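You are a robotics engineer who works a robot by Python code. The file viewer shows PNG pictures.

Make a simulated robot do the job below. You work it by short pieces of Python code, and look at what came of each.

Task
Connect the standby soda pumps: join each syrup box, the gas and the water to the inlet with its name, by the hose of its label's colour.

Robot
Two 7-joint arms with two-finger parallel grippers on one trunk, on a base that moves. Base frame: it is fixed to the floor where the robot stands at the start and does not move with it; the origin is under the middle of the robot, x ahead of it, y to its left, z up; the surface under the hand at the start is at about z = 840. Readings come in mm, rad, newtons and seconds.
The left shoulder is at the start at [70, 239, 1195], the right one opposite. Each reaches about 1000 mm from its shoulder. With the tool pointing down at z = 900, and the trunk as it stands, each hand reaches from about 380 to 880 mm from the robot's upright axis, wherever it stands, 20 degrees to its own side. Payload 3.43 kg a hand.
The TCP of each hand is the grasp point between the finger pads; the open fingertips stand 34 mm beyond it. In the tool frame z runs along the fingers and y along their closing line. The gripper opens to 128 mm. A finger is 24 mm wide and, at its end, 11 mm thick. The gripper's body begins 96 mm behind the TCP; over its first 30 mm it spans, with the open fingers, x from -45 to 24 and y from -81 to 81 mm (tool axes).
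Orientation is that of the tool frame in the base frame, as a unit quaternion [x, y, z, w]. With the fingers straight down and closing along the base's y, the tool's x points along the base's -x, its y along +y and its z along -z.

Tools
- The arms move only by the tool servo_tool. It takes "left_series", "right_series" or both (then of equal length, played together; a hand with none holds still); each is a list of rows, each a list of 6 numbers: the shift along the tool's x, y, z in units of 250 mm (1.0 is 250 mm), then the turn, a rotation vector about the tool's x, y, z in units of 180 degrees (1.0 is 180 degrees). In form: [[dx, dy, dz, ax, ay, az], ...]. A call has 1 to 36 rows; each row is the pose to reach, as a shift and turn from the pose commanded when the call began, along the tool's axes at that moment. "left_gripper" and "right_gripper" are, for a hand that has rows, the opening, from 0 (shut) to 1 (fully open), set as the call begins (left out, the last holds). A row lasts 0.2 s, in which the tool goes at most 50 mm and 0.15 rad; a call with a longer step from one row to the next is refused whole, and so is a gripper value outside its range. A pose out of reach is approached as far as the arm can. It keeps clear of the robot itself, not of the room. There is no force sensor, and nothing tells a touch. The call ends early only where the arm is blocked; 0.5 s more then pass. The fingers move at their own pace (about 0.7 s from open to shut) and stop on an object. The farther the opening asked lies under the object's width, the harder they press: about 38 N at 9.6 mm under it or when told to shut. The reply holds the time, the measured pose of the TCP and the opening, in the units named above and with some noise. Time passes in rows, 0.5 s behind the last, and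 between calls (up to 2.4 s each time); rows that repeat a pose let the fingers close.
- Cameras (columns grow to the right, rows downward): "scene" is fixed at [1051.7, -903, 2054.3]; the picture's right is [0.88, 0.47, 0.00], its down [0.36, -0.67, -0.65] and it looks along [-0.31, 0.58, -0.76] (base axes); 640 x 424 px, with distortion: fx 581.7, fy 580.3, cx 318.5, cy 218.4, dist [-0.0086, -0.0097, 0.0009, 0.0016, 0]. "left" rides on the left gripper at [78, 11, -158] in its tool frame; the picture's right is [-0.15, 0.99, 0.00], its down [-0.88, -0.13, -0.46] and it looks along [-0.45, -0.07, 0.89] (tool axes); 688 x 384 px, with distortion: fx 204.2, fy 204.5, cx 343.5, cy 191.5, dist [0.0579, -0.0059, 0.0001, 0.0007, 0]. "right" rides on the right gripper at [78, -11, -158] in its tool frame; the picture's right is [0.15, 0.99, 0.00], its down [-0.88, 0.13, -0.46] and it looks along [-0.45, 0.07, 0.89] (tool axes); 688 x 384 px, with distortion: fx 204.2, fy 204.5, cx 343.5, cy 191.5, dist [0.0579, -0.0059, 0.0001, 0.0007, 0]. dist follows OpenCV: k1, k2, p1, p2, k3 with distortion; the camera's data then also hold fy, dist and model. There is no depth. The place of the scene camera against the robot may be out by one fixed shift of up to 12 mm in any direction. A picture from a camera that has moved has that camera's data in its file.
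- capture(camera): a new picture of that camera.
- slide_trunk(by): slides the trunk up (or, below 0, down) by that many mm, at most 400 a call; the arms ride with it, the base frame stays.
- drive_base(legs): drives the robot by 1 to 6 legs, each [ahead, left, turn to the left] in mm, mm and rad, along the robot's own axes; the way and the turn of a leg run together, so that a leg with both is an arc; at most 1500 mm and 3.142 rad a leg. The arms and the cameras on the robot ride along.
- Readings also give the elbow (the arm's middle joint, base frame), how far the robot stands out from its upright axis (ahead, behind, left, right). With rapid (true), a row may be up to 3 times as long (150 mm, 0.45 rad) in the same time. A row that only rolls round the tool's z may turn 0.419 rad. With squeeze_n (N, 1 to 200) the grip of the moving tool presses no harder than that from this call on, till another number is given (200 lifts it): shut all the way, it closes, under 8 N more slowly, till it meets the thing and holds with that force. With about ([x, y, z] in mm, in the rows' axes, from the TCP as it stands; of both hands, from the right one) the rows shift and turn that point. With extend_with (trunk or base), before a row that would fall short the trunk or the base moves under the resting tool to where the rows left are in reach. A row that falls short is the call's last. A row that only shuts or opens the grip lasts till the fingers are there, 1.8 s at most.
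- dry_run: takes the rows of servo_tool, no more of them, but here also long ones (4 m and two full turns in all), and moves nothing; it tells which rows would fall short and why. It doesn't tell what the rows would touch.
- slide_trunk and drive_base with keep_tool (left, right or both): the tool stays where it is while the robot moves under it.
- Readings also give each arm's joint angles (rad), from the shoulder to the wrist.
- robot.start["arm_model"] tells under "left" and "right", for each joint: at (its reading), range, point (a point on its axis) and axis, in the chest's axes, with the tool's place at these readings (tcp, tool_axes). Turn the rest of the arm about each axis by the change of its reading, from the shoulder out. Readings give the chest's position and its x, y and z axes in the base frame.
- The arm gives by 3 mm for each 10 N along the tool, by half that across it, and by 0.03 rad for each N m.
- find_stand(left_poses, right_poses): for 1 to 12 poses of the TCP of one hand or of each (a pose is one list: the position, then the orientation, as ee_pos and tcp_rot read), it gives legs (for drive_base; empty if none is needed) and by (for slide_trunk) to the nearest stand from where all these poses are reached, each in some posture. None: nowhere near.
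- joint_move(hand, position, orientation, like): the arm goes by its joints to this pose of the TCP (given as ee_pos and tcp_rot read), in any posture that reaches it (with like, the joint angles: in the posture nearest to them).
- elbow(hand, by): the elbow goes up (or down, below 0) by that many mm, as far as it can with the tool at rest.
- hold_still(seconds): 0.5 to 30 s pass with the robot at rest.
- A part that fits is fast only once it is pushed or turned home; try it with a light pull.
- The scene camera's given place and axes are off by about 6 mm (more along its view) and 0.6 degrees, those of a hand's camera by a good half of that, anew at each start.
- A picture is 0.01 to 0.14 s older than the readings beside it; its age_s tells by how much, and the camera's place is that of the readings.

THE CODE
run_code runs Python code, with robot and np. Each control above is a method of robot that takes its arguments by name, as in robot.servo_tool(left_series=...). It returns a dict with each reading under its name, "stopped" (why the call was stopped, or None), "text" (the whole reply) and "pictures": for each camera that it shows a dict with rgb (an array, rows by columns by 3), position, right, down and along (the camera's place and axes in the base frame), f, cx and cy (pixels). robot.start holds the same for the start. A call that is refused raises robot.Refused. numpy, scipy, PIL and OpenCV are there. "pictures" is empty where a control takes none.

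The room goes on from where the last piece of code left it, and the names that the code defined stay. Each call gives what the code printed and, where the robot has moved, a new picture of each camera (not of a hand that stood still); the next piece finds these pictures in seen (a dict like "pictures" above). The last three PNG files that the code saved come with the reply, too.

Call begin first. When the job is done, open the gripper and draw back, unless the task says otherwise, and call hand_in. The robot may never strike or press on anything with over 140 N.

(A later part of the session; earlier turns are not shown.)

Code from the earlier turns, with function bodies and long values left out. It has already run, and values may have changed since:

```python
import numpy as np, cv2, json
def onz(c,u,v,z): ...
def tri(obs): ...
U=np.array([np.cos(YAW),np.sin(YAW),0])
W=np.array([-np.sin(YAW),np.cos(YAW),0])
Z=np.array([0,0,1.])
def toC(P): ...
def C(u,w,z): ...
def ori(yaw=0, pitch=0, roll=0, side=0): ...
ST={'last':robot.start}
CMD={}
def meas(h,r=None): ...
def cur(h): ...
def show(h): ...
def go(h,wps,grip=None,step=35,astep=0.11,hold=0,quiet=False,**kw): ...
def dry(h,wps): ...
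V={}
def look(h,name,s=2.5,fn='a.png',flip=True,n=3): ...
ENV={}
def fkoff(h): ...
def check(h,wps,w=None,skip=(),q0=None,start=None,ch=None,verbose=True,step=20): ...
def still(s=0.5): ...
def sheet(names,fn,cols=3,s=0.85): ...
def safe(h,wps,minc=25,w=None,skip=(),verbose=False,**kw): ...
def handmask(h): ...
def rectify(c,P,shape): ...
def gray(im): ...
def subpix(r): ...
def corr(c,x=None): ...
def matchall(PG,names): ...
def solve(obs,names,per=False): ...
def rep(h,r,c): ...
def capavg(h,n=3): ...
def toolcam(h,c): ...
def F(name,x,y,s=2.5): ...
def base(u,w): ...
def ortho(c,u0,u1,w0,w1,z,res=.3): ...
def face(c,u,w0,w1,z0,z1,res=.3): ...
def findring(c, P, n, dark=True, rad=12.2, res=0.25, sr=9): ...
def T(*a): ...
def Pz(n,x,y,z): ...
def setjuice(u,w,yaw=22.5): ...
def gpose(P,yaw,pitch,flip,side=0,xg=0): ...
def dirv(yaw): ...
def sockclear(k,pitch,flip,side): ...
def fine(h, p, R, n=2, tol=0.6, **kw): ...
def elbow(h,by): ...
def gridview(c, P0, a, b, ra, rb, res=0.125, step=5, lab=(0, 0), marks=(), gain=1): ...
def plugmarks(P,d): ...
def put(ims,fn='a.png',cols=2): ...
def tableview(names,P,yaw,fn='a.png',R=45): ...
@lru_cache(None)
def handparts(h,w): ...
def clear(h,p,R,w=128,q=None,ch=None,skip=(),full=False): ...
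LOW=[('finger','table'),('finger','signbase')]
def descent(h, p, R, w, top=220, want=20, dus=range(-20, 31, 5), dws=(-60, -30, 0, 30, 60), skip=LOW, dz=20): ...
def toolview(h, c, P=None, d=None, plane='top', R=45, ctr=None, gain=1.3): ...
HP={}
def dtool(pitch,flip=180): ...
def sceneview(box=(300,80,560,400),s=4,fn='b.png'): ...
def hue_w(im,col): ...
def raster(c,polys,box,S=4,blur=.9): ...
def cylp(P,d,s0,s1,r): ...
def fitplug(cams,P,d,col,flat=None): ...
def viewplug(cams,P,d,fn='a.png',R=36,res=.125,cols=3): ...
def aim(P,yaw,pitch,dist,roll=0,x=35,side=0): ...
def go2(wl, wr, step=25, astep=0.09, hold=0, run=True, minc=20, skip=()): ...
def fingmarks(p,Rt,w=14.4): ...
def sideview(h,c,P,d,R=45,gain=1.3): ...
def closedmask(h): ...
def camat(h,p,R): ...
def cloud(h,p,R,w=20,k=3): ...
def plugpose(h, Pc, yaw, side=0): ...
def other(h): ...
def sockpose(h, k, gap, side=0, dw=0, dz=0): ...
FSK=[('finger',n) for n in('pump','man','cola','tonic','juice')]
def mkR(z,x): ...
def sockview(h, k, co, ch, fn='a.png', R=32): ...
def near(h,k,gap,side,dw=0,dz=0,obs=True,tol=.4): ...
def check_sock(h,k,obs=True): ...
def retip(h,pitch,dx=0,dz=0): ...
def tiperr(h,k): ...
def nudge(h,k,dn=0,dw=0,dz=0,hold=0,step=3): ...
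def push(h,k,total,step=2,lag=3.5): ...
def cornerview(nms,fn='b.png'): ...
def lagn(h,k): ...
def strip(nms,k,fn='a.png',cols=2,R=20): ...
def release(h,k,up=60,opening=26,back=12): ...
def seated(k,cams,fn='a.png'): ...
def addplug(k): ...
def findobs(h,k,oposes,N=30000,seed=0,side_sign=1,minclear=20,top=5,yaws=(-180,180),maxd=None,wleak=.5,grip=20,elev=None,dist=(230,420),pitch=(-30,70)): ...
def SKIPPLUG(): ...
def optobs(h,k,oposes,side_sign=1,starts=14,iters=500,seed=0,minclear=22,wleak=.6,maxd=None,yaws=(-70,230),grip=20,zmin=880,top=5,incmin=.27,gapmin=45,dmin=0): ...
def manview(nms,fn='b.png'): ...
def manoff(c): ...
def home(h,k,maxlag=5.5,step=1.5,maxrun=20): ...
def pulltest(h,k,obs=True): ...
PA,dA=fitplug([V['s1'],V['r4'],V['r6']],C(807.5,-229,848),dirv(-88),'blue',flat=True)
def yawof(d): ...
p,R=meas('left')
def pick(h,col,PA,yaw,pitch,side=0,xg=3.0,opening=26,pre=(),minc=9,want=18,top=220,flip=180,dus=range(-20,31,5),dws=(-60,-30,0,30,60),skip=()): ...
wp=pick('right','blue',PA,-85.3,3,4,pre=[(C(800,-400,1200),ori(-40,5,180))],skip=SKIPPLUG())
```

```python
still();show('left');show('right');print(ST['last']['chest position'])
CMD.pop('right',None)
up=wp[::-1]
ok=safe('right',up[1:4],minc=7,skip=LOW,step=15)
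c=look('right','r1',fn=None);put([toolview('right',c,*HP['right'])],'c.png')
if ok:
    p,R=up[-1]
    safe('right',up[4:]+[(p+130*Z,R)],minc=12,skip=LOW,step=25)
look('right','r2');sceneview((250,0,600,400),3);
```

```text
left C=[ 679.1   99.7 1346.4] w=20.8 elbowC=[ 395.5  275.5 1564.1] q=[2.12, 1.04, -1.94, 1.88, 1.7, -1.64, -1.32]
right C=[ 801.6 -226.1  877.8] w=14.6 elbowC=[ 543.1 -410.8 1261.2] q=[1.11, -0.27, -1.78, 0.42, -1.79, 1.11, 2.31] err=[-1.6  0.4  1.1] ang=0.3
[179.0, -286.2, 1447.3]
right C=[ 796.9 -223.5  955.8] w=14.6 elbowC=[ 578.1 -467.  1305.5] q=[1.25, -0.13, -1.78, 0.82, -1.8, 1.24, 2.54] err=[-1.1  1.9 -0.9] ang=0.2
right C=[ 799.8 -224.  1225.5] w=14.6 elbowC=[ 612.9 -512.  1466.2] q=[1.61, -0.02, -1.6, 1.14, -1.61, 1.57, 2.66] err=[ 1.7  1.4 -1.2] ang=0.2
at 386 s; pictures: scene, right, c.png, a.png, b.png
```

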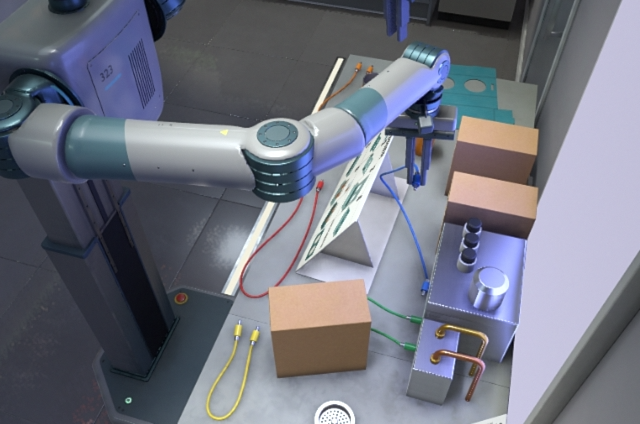

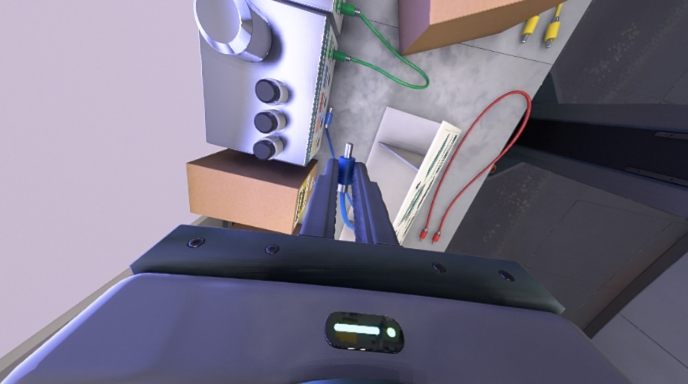

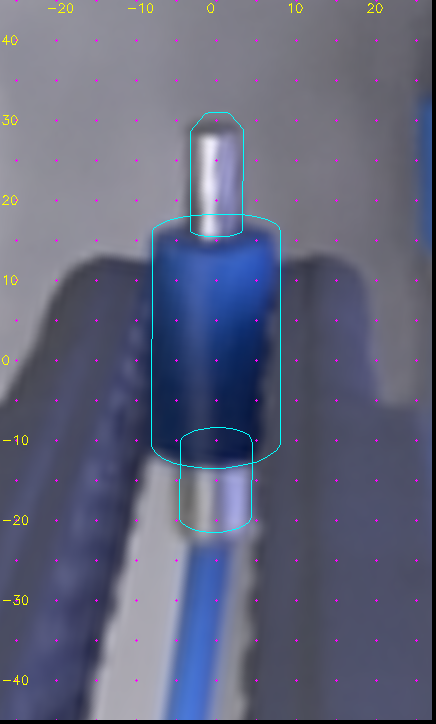

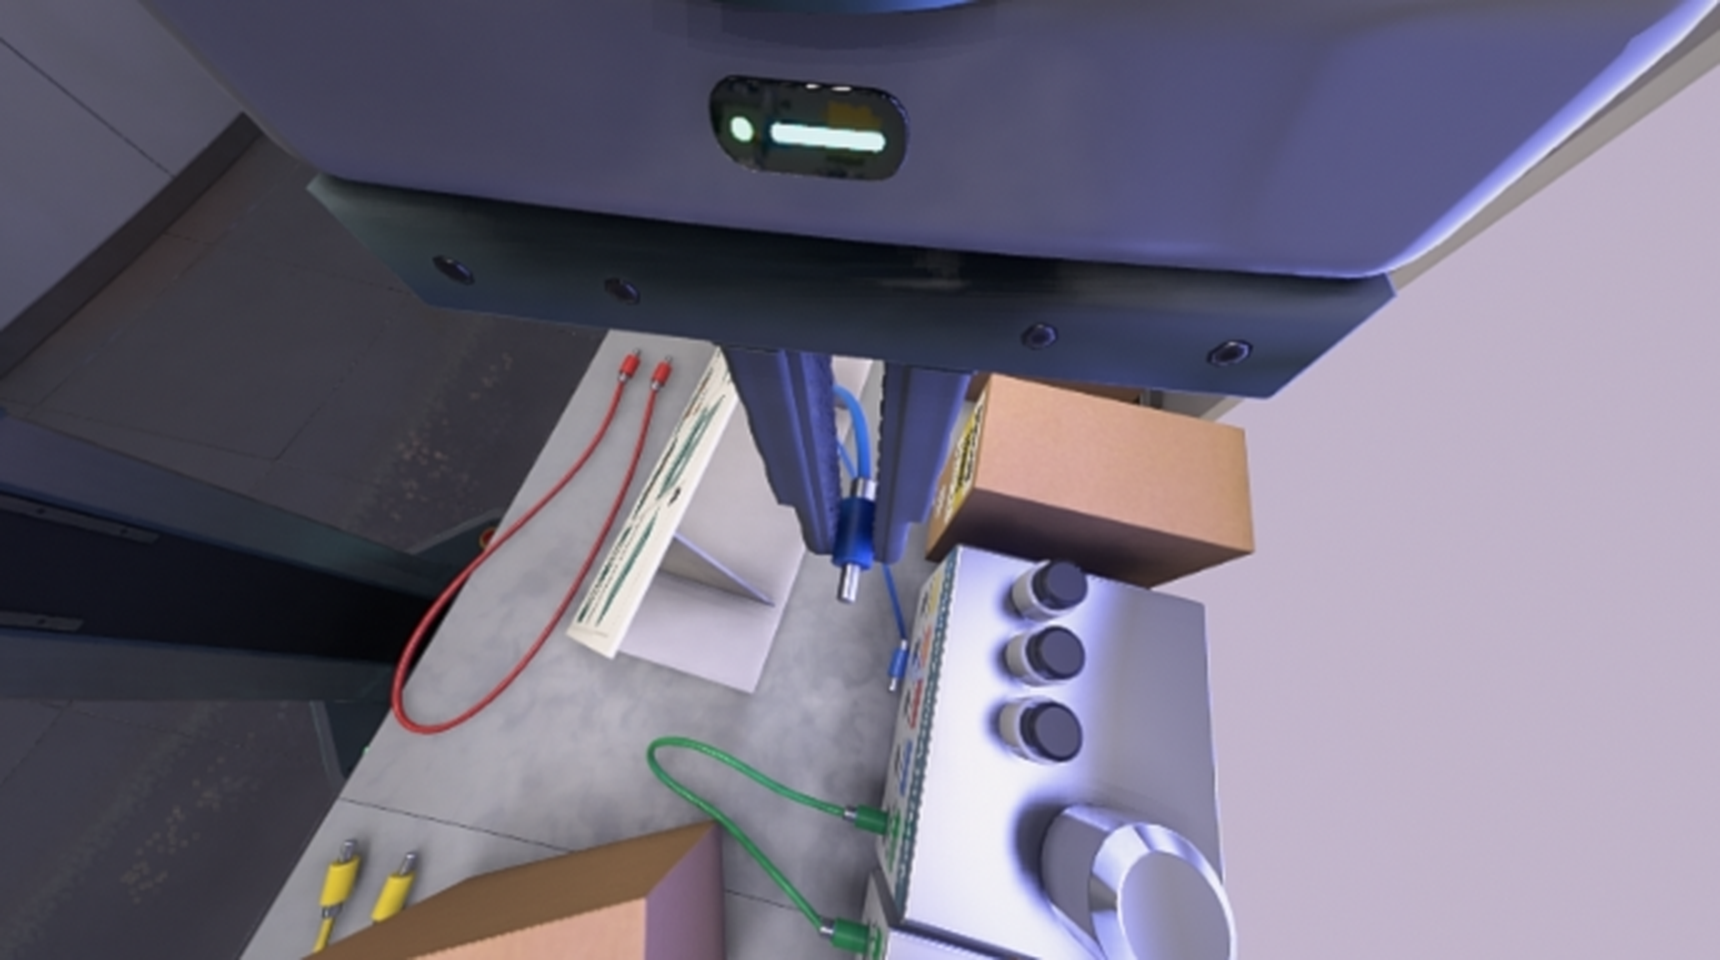

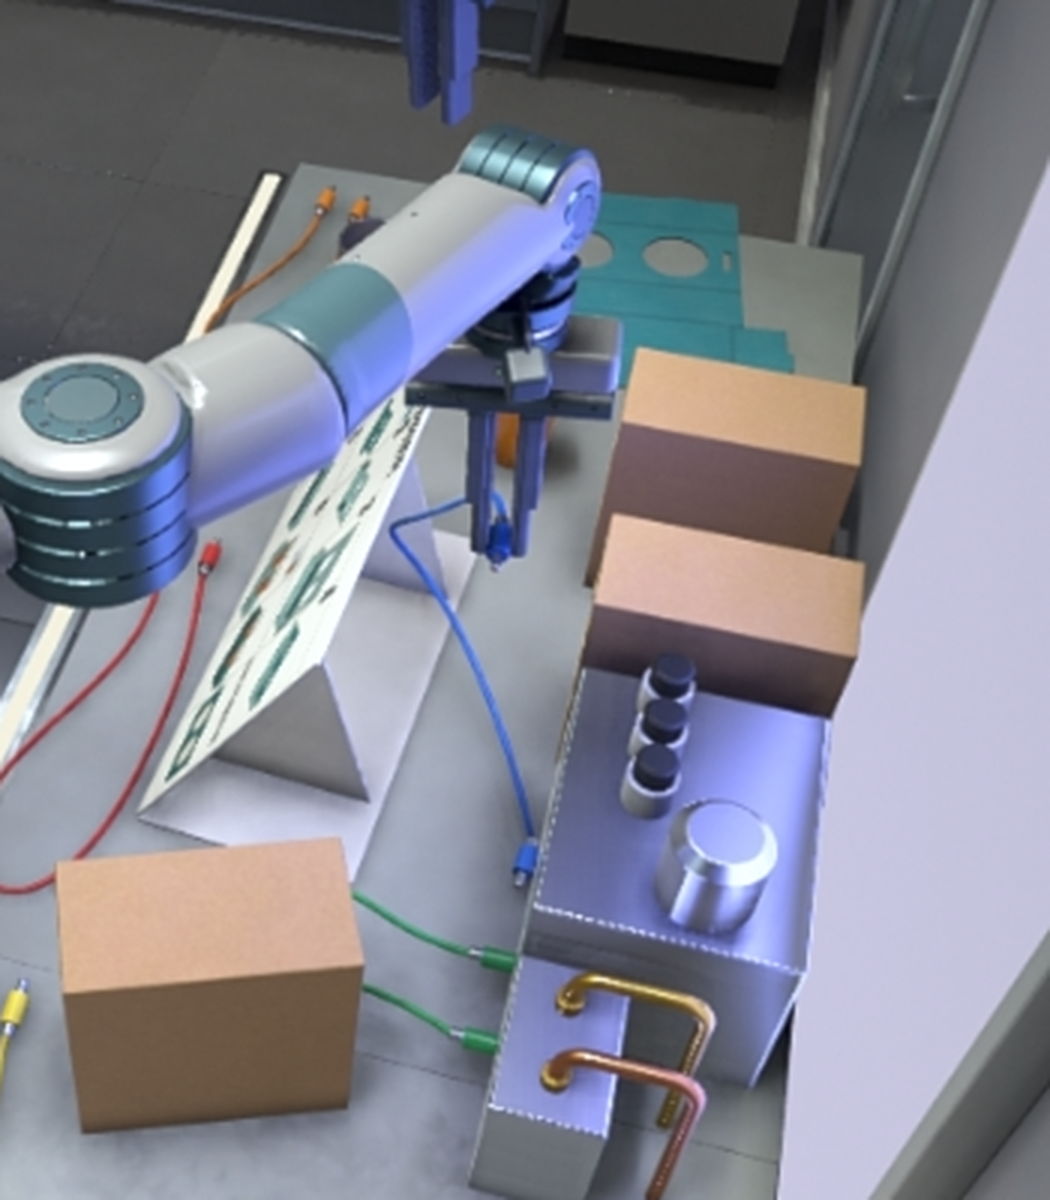

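```python
w1=[(C(790,-230,1380),ori(-65,15,180)),(C(780,-240,1560),ori(-35,38,180)),(C(760,-270,1720),ori(-10,55,180)),(C(670,-360,1800),ori(5,68,180))]
check('right',w1);dry('right',w1)
safe('right',w1[:2],step=25,astep=.07)
sceneview((200,0,640,424),2.6);look('right','r2');
```

```text
[ 790. -230. 1380.] (103.8, 'finger', 'sign') ikerr 0.000 [1.9, -0.13, -1.67, 0.98, -1.42, 1.79, 2.22]
   [ 780. -240. 1560.] (222.0, 'forearm', 'wall') ikerr 0.000 [2.3, -0.15, -1.85, 1.11, -1.42, 1.72, 1.73]
   [ 760. -270. 1720.] (249.2, 'finger', 'wall') ikerr 0.000 [2.51, 0.06, -1.75, 1.34, -1.59, 1.54, 1.39]
   [ 670. -360. 1800.] (283.2, 'finger', 'wall') ikerr 0.000 [2.66, 0.42, -1.63, 1.75, -1.66, 1.41, 1.31]
every row is in reach
right C=[ 778.7 -236.5 1559.8] w=14.6 elbowC=[ 514.8 -462.1 1701.6] q=[2.24, -0.14, -1.75, 1.12, -1.52, 1.78, 1.74] err=[-1.3  3.5 -0.2] ang=0.5
at 391 s; pictures: scene, right, b.png, a.png
```

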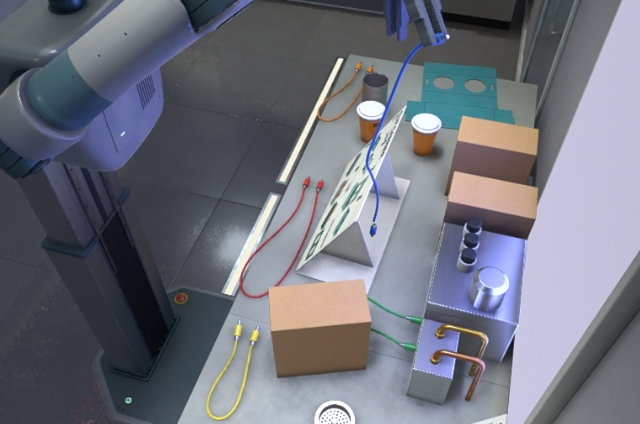

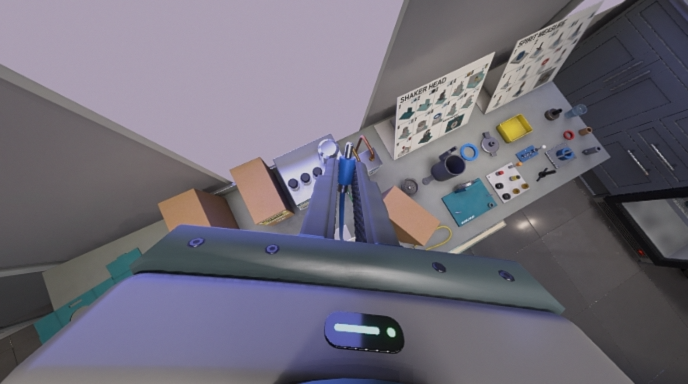

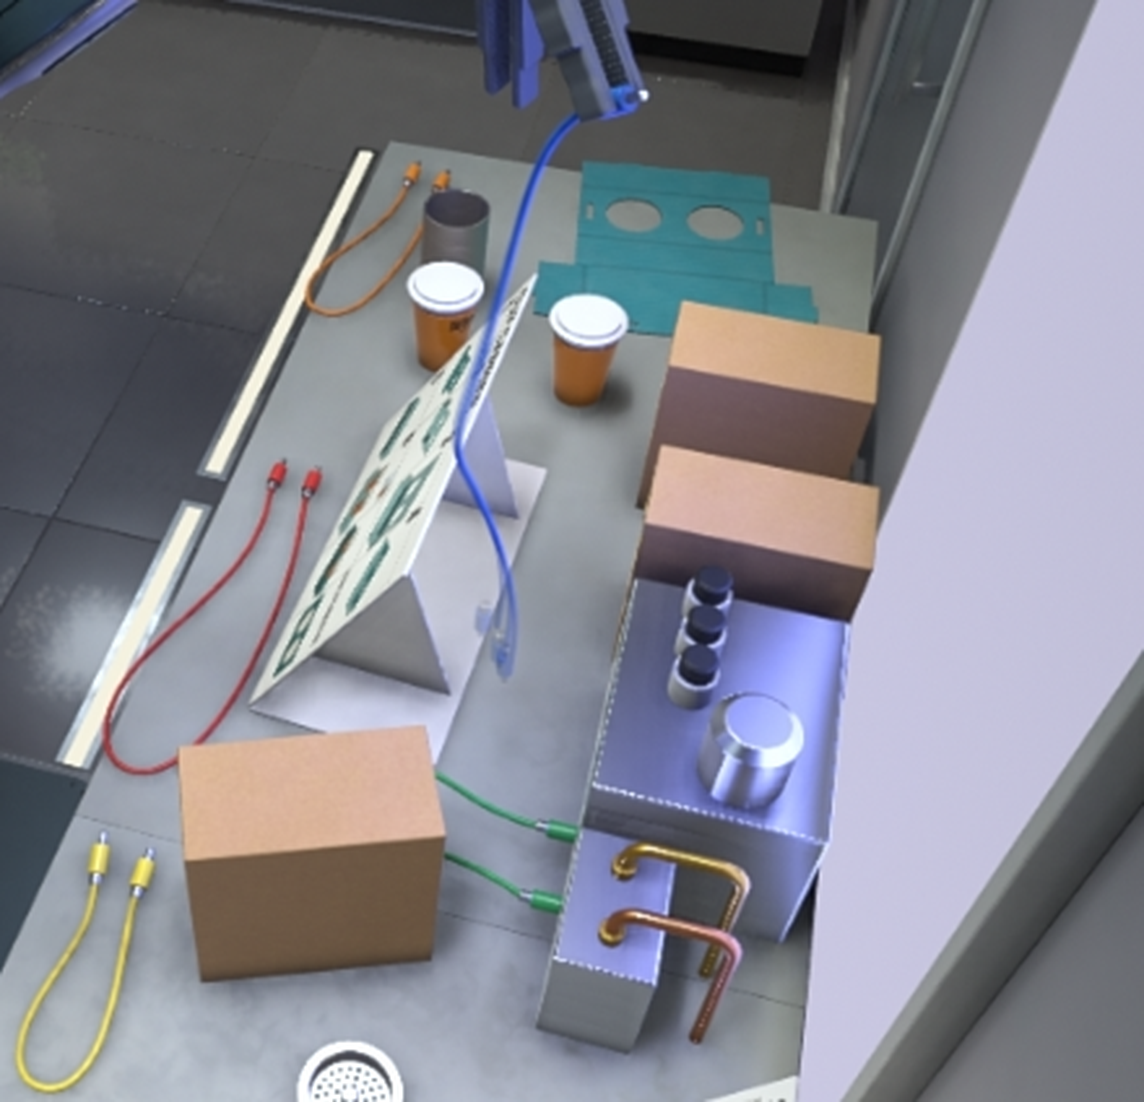

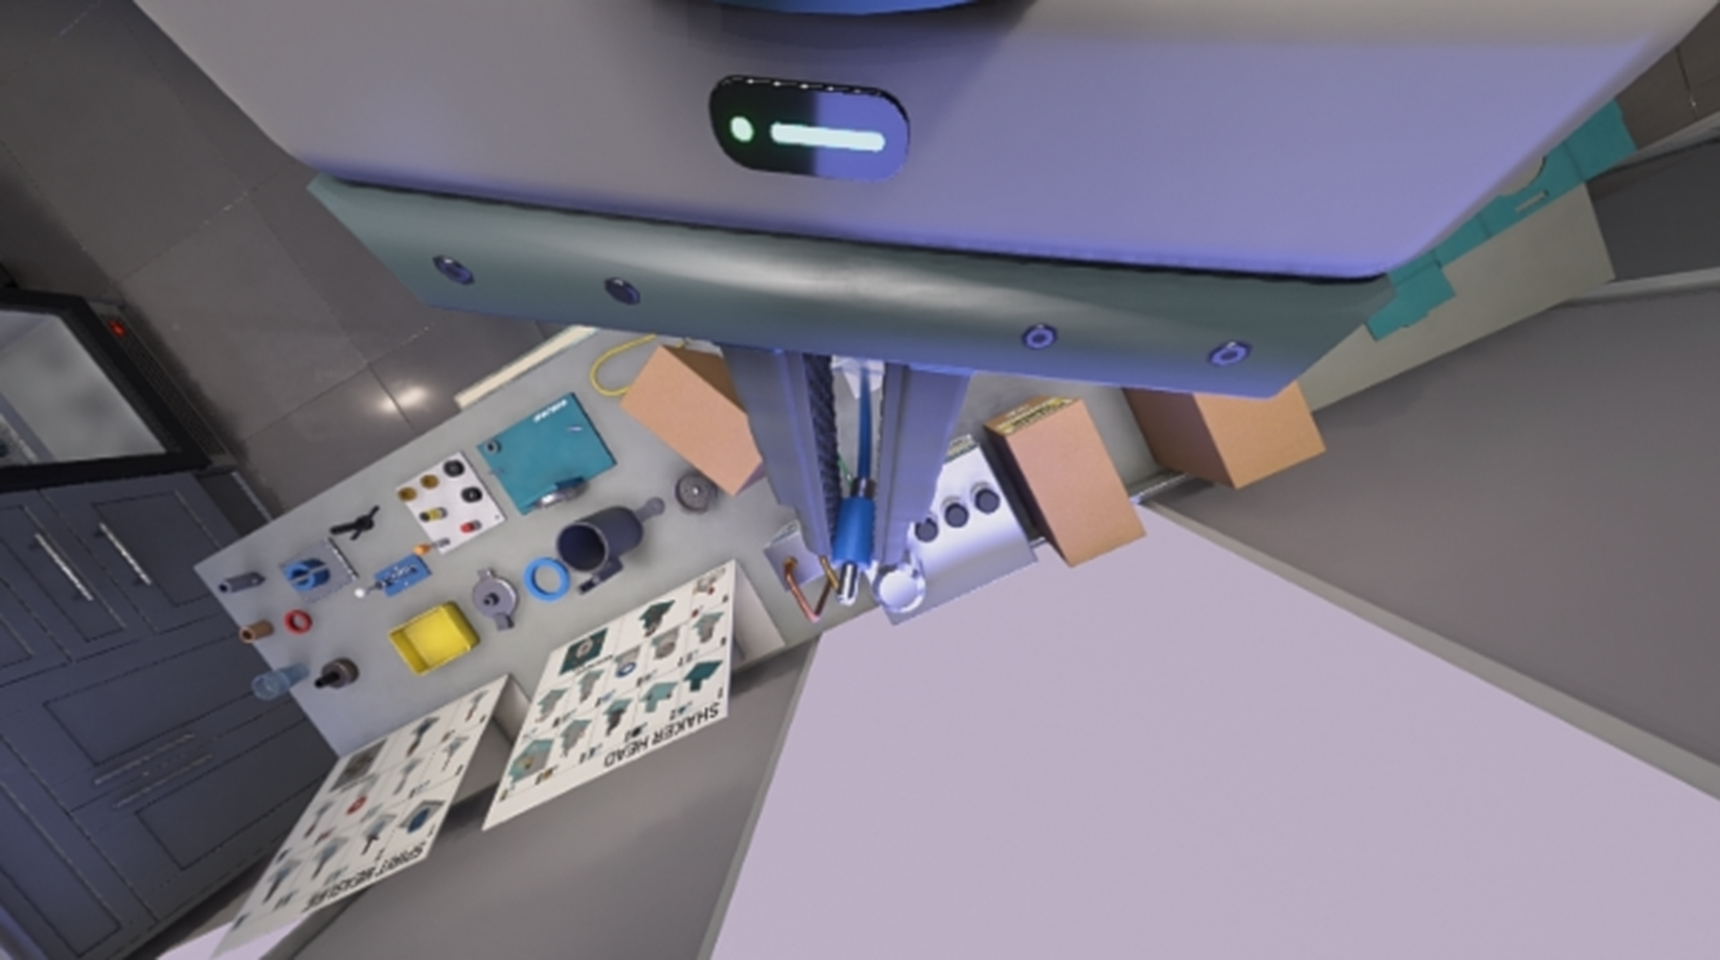

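```python
safe('right',w1[2:],step=18,astep=.05)
still(6)
Bg=C(650,-360,1220)
t=aim(Bg,-100,78,150)
lw=[(C(690,40,1330),ori(30,10,180)),(C(690,-20,1300),ori(-140,20,0)),(C(680,-80,1280),ori(-110,55,0)),t]
check('left',lw);dry('left',lw)
cs=sceneview((200,0,640,424),2.6)
```

```text
right C=[ 667.3 -356.6 1798.2] w=14.6 elbowC=[ 401.3 -700.7 1793.1] q=[2.58, 0.41, -1.53, 1.76, -1.72, 1.5, 1.31] err=[-2.7  3.4 -1.8] ang=0.2
   [ 690.   40. 1330.] (159.4, 'finger', 'sign') ikerr 0.000 [2.07, 0.98, -1.9, 1.94, 1.68, -1.53, -1.71]
   [ 690.  -20. 1300.] (127.6, 'finger', 'sign') ikerr 0.000 [1.9, 0.85, -1.87, 1.61, 2.13, -1.58, -1.74]
   [ 680.  -80. 1280.] (101.8, 'finger', 'sign') ikerr 0.000 [1.66, 0.97, -1.78, 1.58, 2.59, -1.3, -1.55]
   [ 674.2 -222.7 1285.4] (70.7, 'forearm', 'sign') ikerr 0.000 [1.22, 0.88, -1.35, 1.75, 2.66, -0.92, -1.43]
every row is in reach
at 405 s; pictures: scene, right, b.png
```

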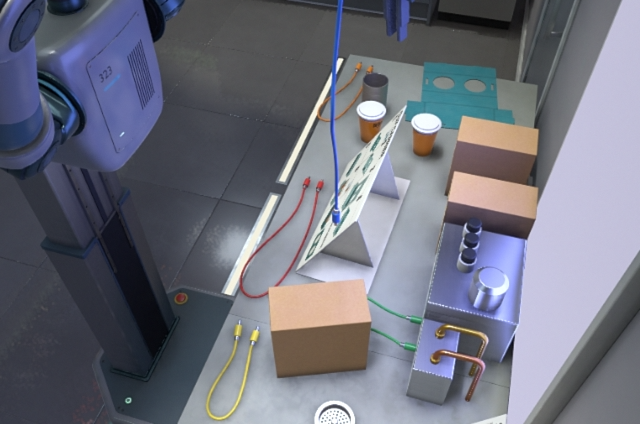

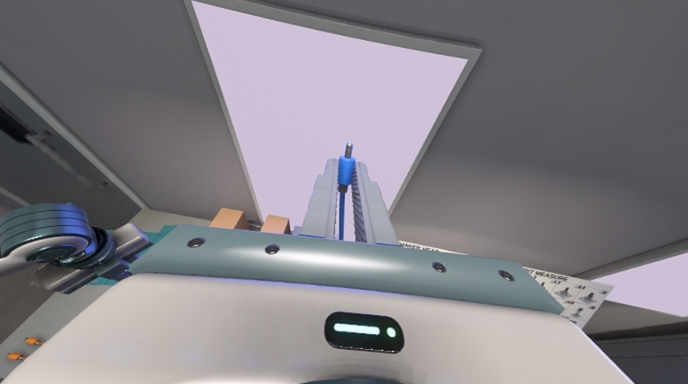

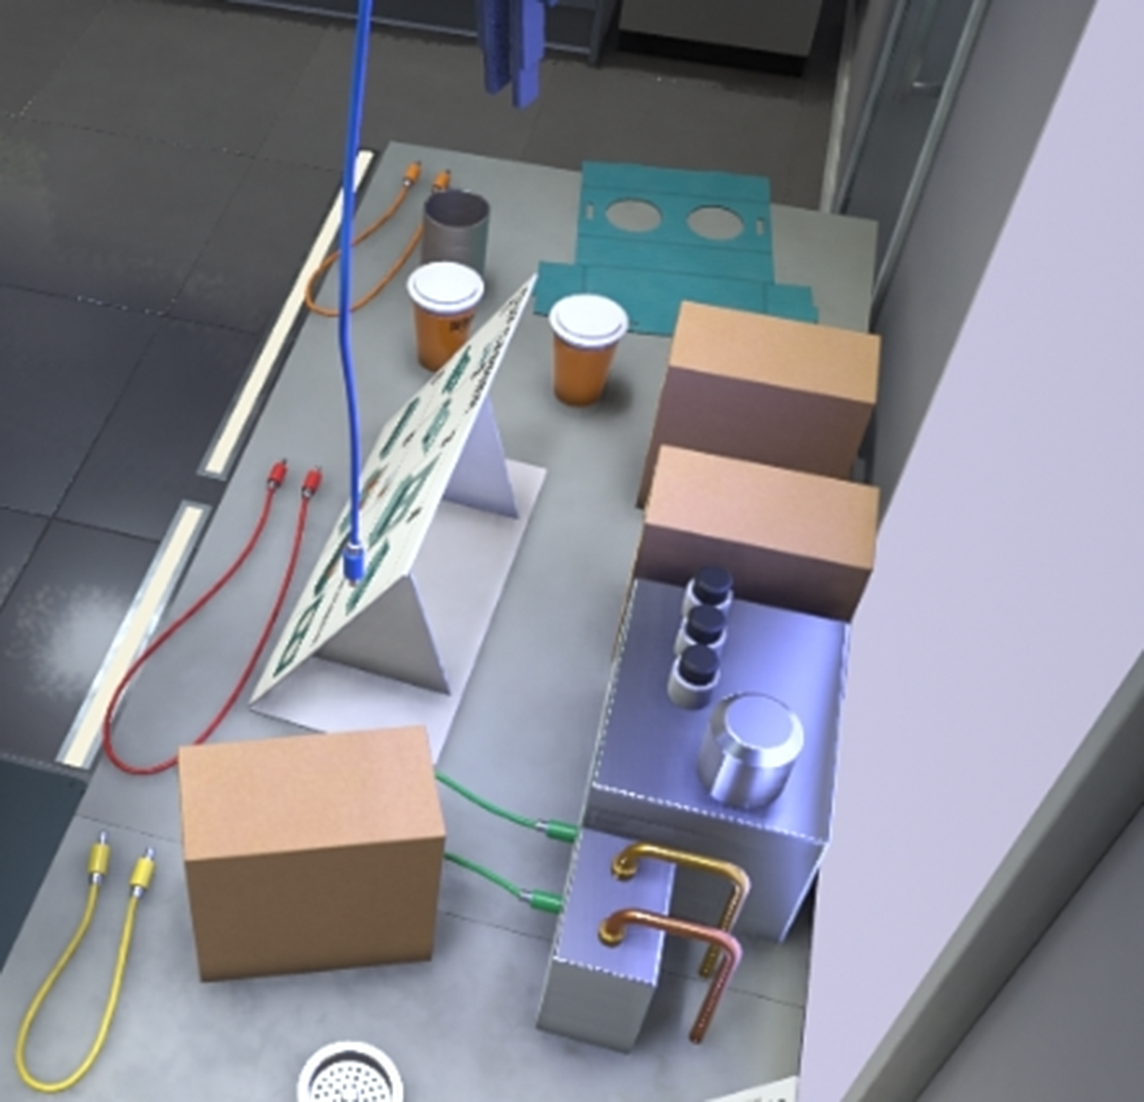

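```python
sp=(corr(cs),200+353/2.6-.5,563/2.6-.5)
for z in(1180,1220,1260): print(toC(onz(*sp,z)))
safe('left',lw[:3]+[aim(C(660,-355,1215),-100,78,170)],grip=44/128)
still(1);look('left','d1',flip=False);
```

```text
[ 663.1 -354.7 1180. ]
[ 671.8 -388.5 1220. ]
[ 680.4 -422.2 1260. ]
left C=[ 687.4 -197.8 1283.1] w=44.8 elbowC=[ 456.5  238.  1342.6] q=[1.19, 0.89, -1.29, 1.69, 2.65, -1.0, -1.44] err=[-0.2  0.6 -1.5] ang=0.2
at 411 s; pictures: scene, left, a.png
```

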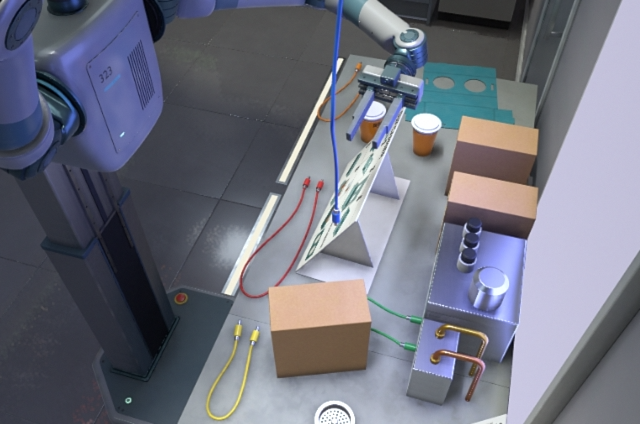

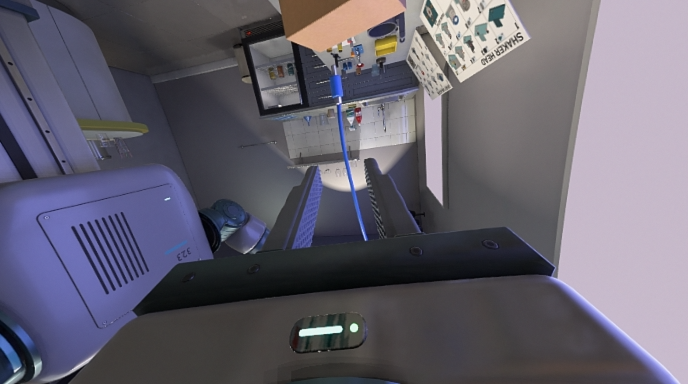

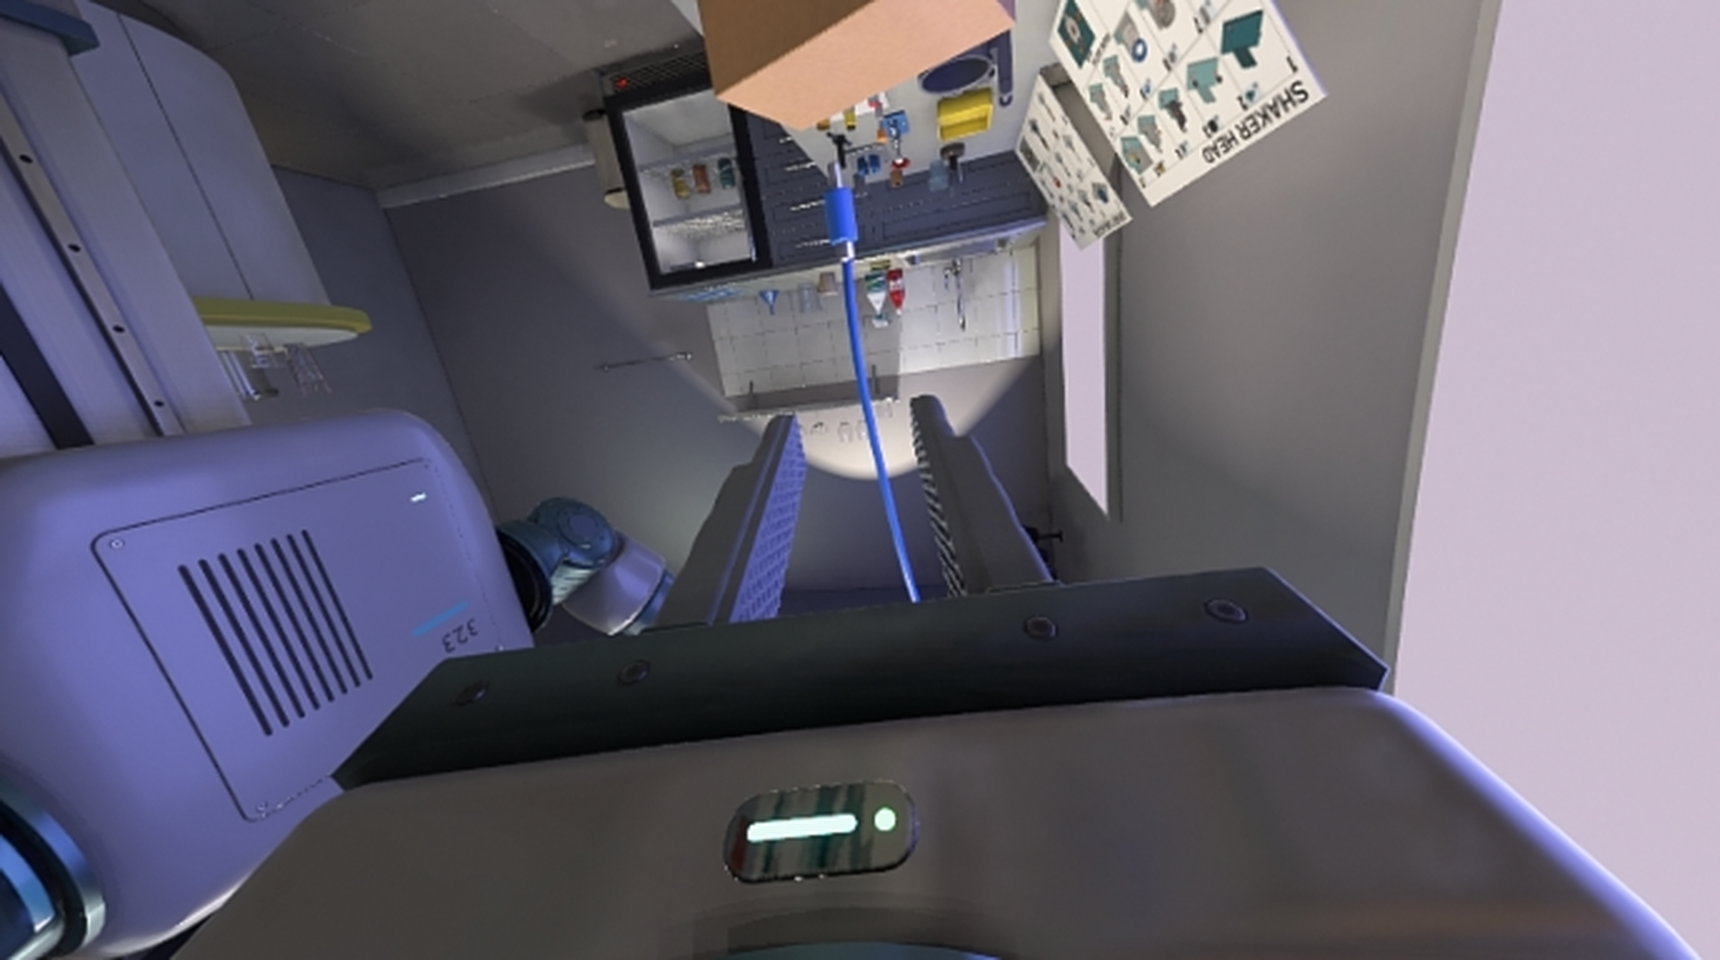

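```python
P,e=tri([sp,(corr(V['d1']),841/2.5-.5,215/2.5-.5)]);print(toC(P),e)
p,R=cur('right');safe('right',(p+70*Z,R),step=8,hold=1);still(5)
Bg=P+70*Z
safe('left',aim(Bg,-135,78,90));still(2);look('left','d2',fn=None)
safe('left',[aim(Bg,-105,78,90),aim(Bg,-70,78,90)]);still(1);look('left','d3',fn=None)
Pb,db=fitplug([V['d2'],V['d3']],Bg,-Z,'blue');print(toC(Pb),toC(db*100))
viewplug([V['d2'],V['d3']],Pb,db)
```

```text
[ 662.4 -348.4 1172.1] [1.0, 1.0]
right C=[ 667.8 -356.6 1869.6] w=14.6 elbowC=[ 387.  -674.5 1807.7] q=[2.63, 0.35, -1.5, 1.52, -1.67, 1.52, 1.13] err=[-2.2  3.4 -0.4] ang=0.3
left C=[ 718.1 -290.9 1293.6] w=44.8 elbowC=[ 581.8   33.  1329.4] q=[1.26, 0.33, -1.16, 1.0, 2.52, -1.78, -1.53] err=[-1.4  0.4 -1.4] ang=0.4
left C=[ 635.1 -271.7 1293.8] w=44.8 elbowC=[ 425.3  256.7 1342. ] q=[1.14, 0.97, -1.37, 2.29, 1.06, -0.26, 0.23] err=[ 0.3  0.8 -1.2] ang=0.2
[ 665.1 -345.1 1244.6] [  0.1  -3.3 -99.9]
at 428 s; pictures: scene, right, left, a.png
```

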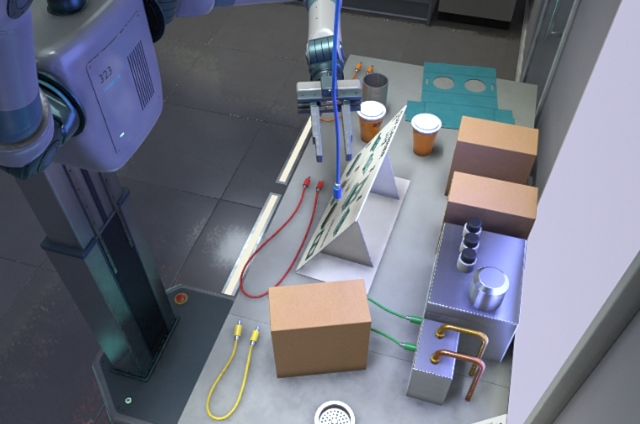

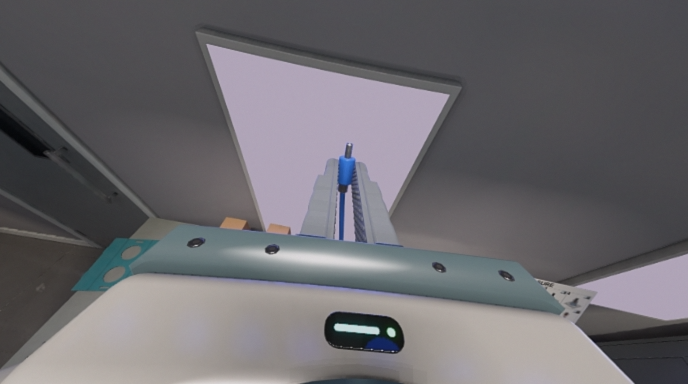

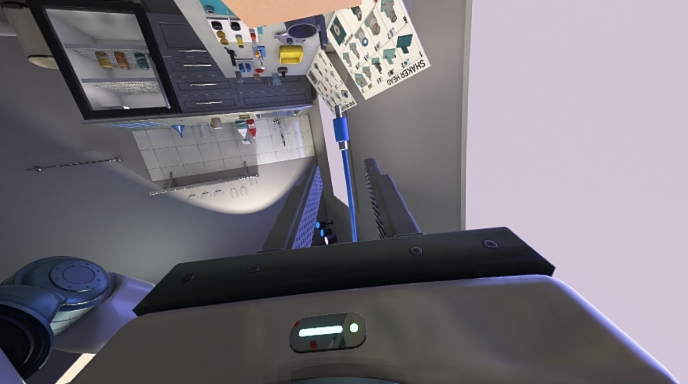

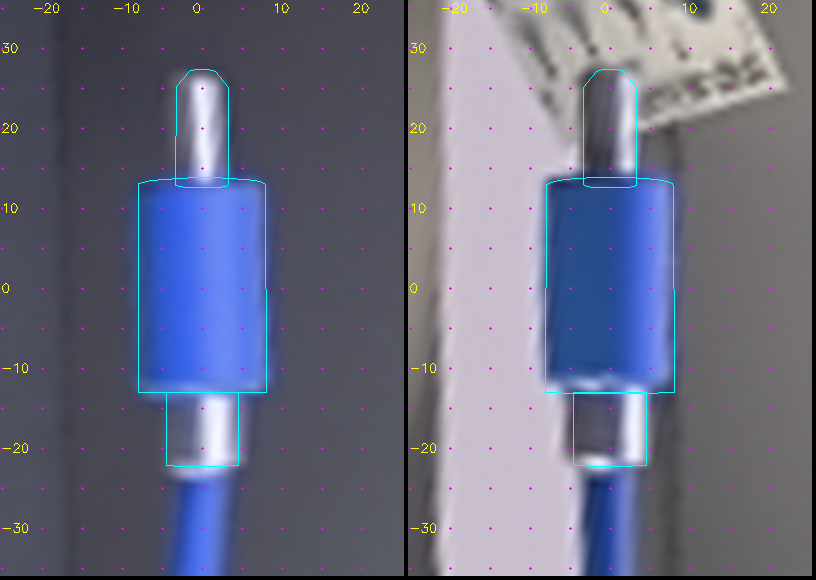

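```python
safe('left',[aim(Pb,-100,78,150)])
tr=(C(680,-385,1865),ori(-50,68,180))
check('right',[tr]);dry('right',[tr])
safe('right',[tr],step=8,astep=.04,hold=1);still(8)
c=look('left','d1',flip=False);cs=sceneview((200,0,640,424),2.6)
```

```text
left C=[ 689.  -207.  1309.5] w=44.8 elbowC=[ 458.1  223.1 1320.9] q=[1.1, 0.85, -1.09, 1.7, 2.52, -1.05, -1.28] err=[-0.3  0.8 -0.5] ang=0.4
   [ 680. -385. 1865.] (347.9, 'finger', 'wall') ikerr 0.000 [2.77, -0.12, -2.06, 1.0, -1.54, 1.94, 1.41]
every row is in reach
right C=[ 680.1 -381.6 1863.9] w=14.6 elbowC=[ 362.7 -483.9 1832. ] q=[2.74, -0.1, -1.98, 1.02, -1.62, 1.99, 1.42] err=[ 0.1  3.4 -1.1] ang=0.5
at 443 s; pictures: scene, right, left, a.png, b.png
```

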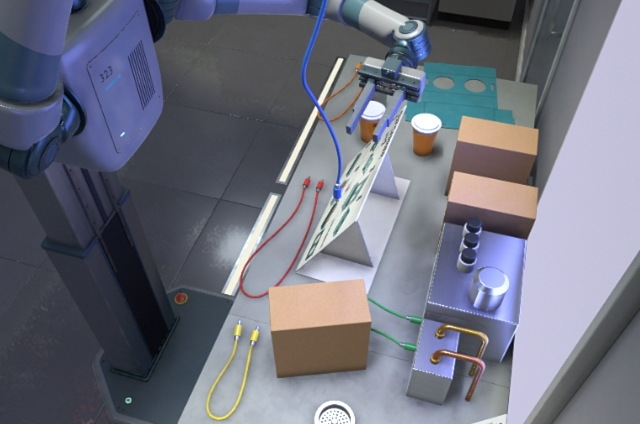

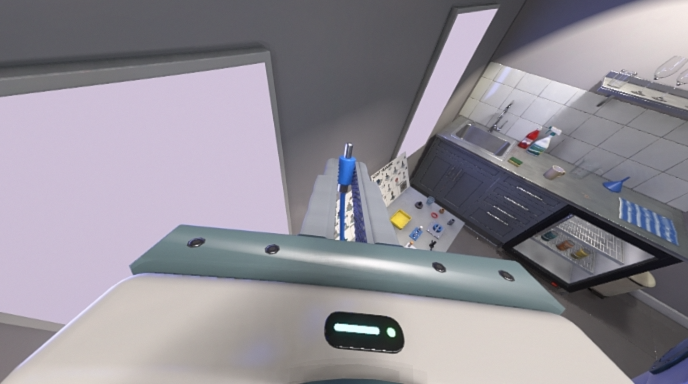

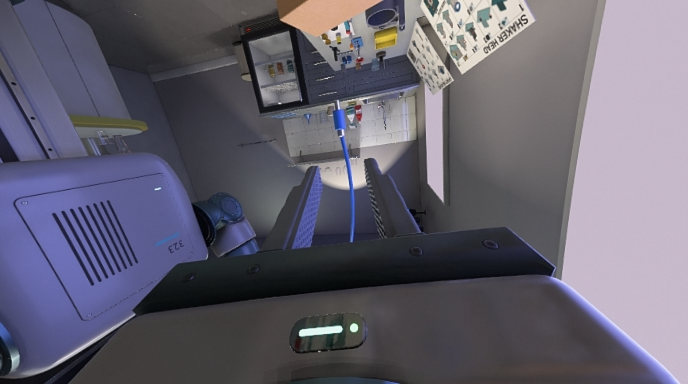

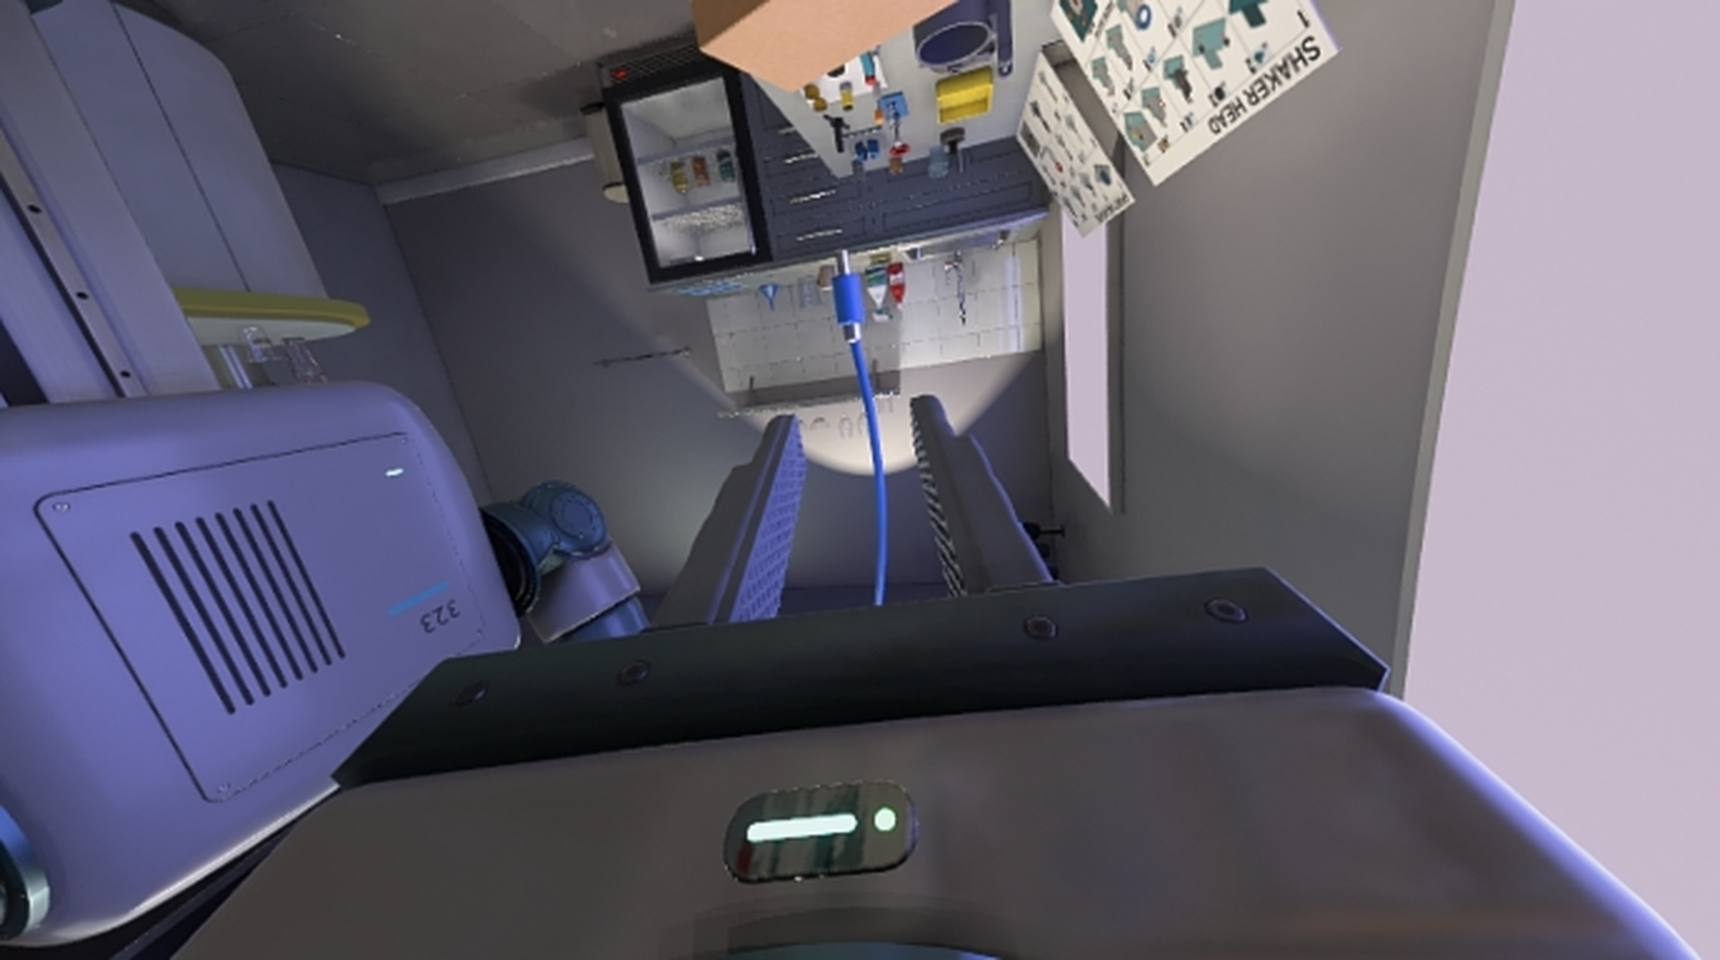

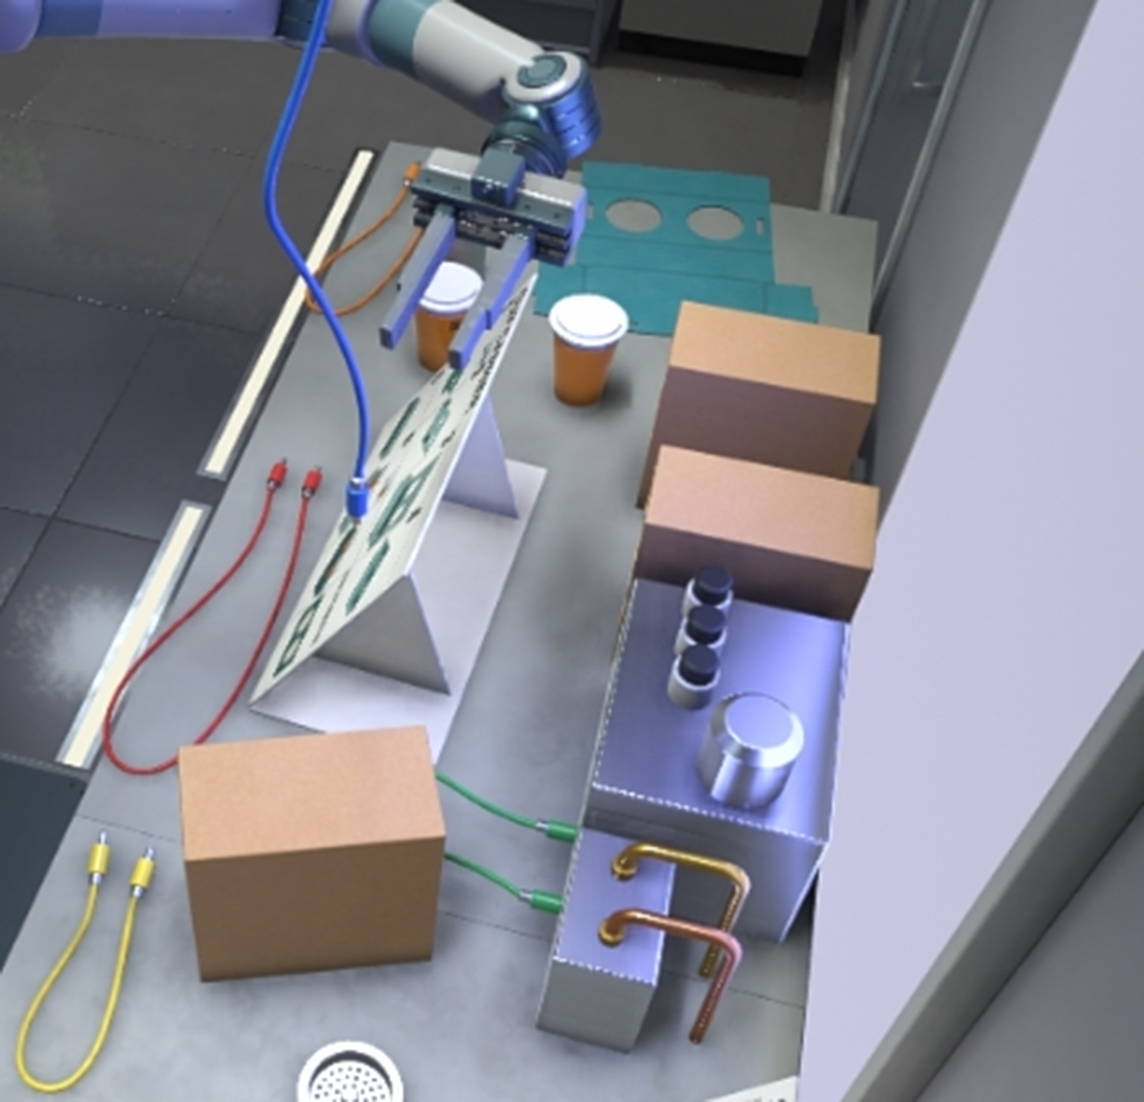

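```python
Bg,e=tri([(corr(cs),200+357/2.6-.5,499/2.6-.5),(corr(V['d1']),848/2.5-.5,298/2.5-.5)]);print(toC(Bg),e)
safe('left',aim(Bg,-135,78,90));still(2);look('left','d2',fn=None)
safe('left',[aim(Bg,-110,78,90),aim(Bg,-85,78,80)]);still(1);look('left','d3',fn=None)
Pb,db=fitplug([V['d2'],V['d3']],Bg,-Z,'blue');print(toC(Pb),toC(db*100))
viewplug([V['d2'],V['d3']],Pb,db)
```

```text
[ 663.  -346.8 1242.9] [0.6, 0.6]
left C=[ 719.7 -290.7 1294.3] w=44.8 elbowC=[ 581.1   31.6 1336.7] q=[1.27, 0.33, -1.18, 0.99, 2.54, -1.78, -1.54] err=[-0.4 -1.  -1.6] ang=0.5
left C=[ 656.9 -276.3 1292.4] w=44.8 elbowC=[ 448.4  229.9 1310.1] q=[1.04, 0.87, -1.16, 2.04, 2.15, -0.54, -0.9] err=[ 0.1 -0.2 -1.4] ang=0.6
[ 656.6 -352.  1243.5] [ -5.5  -4.1 -99.8]
at 451 s; pictures: scene, left, a.png
```

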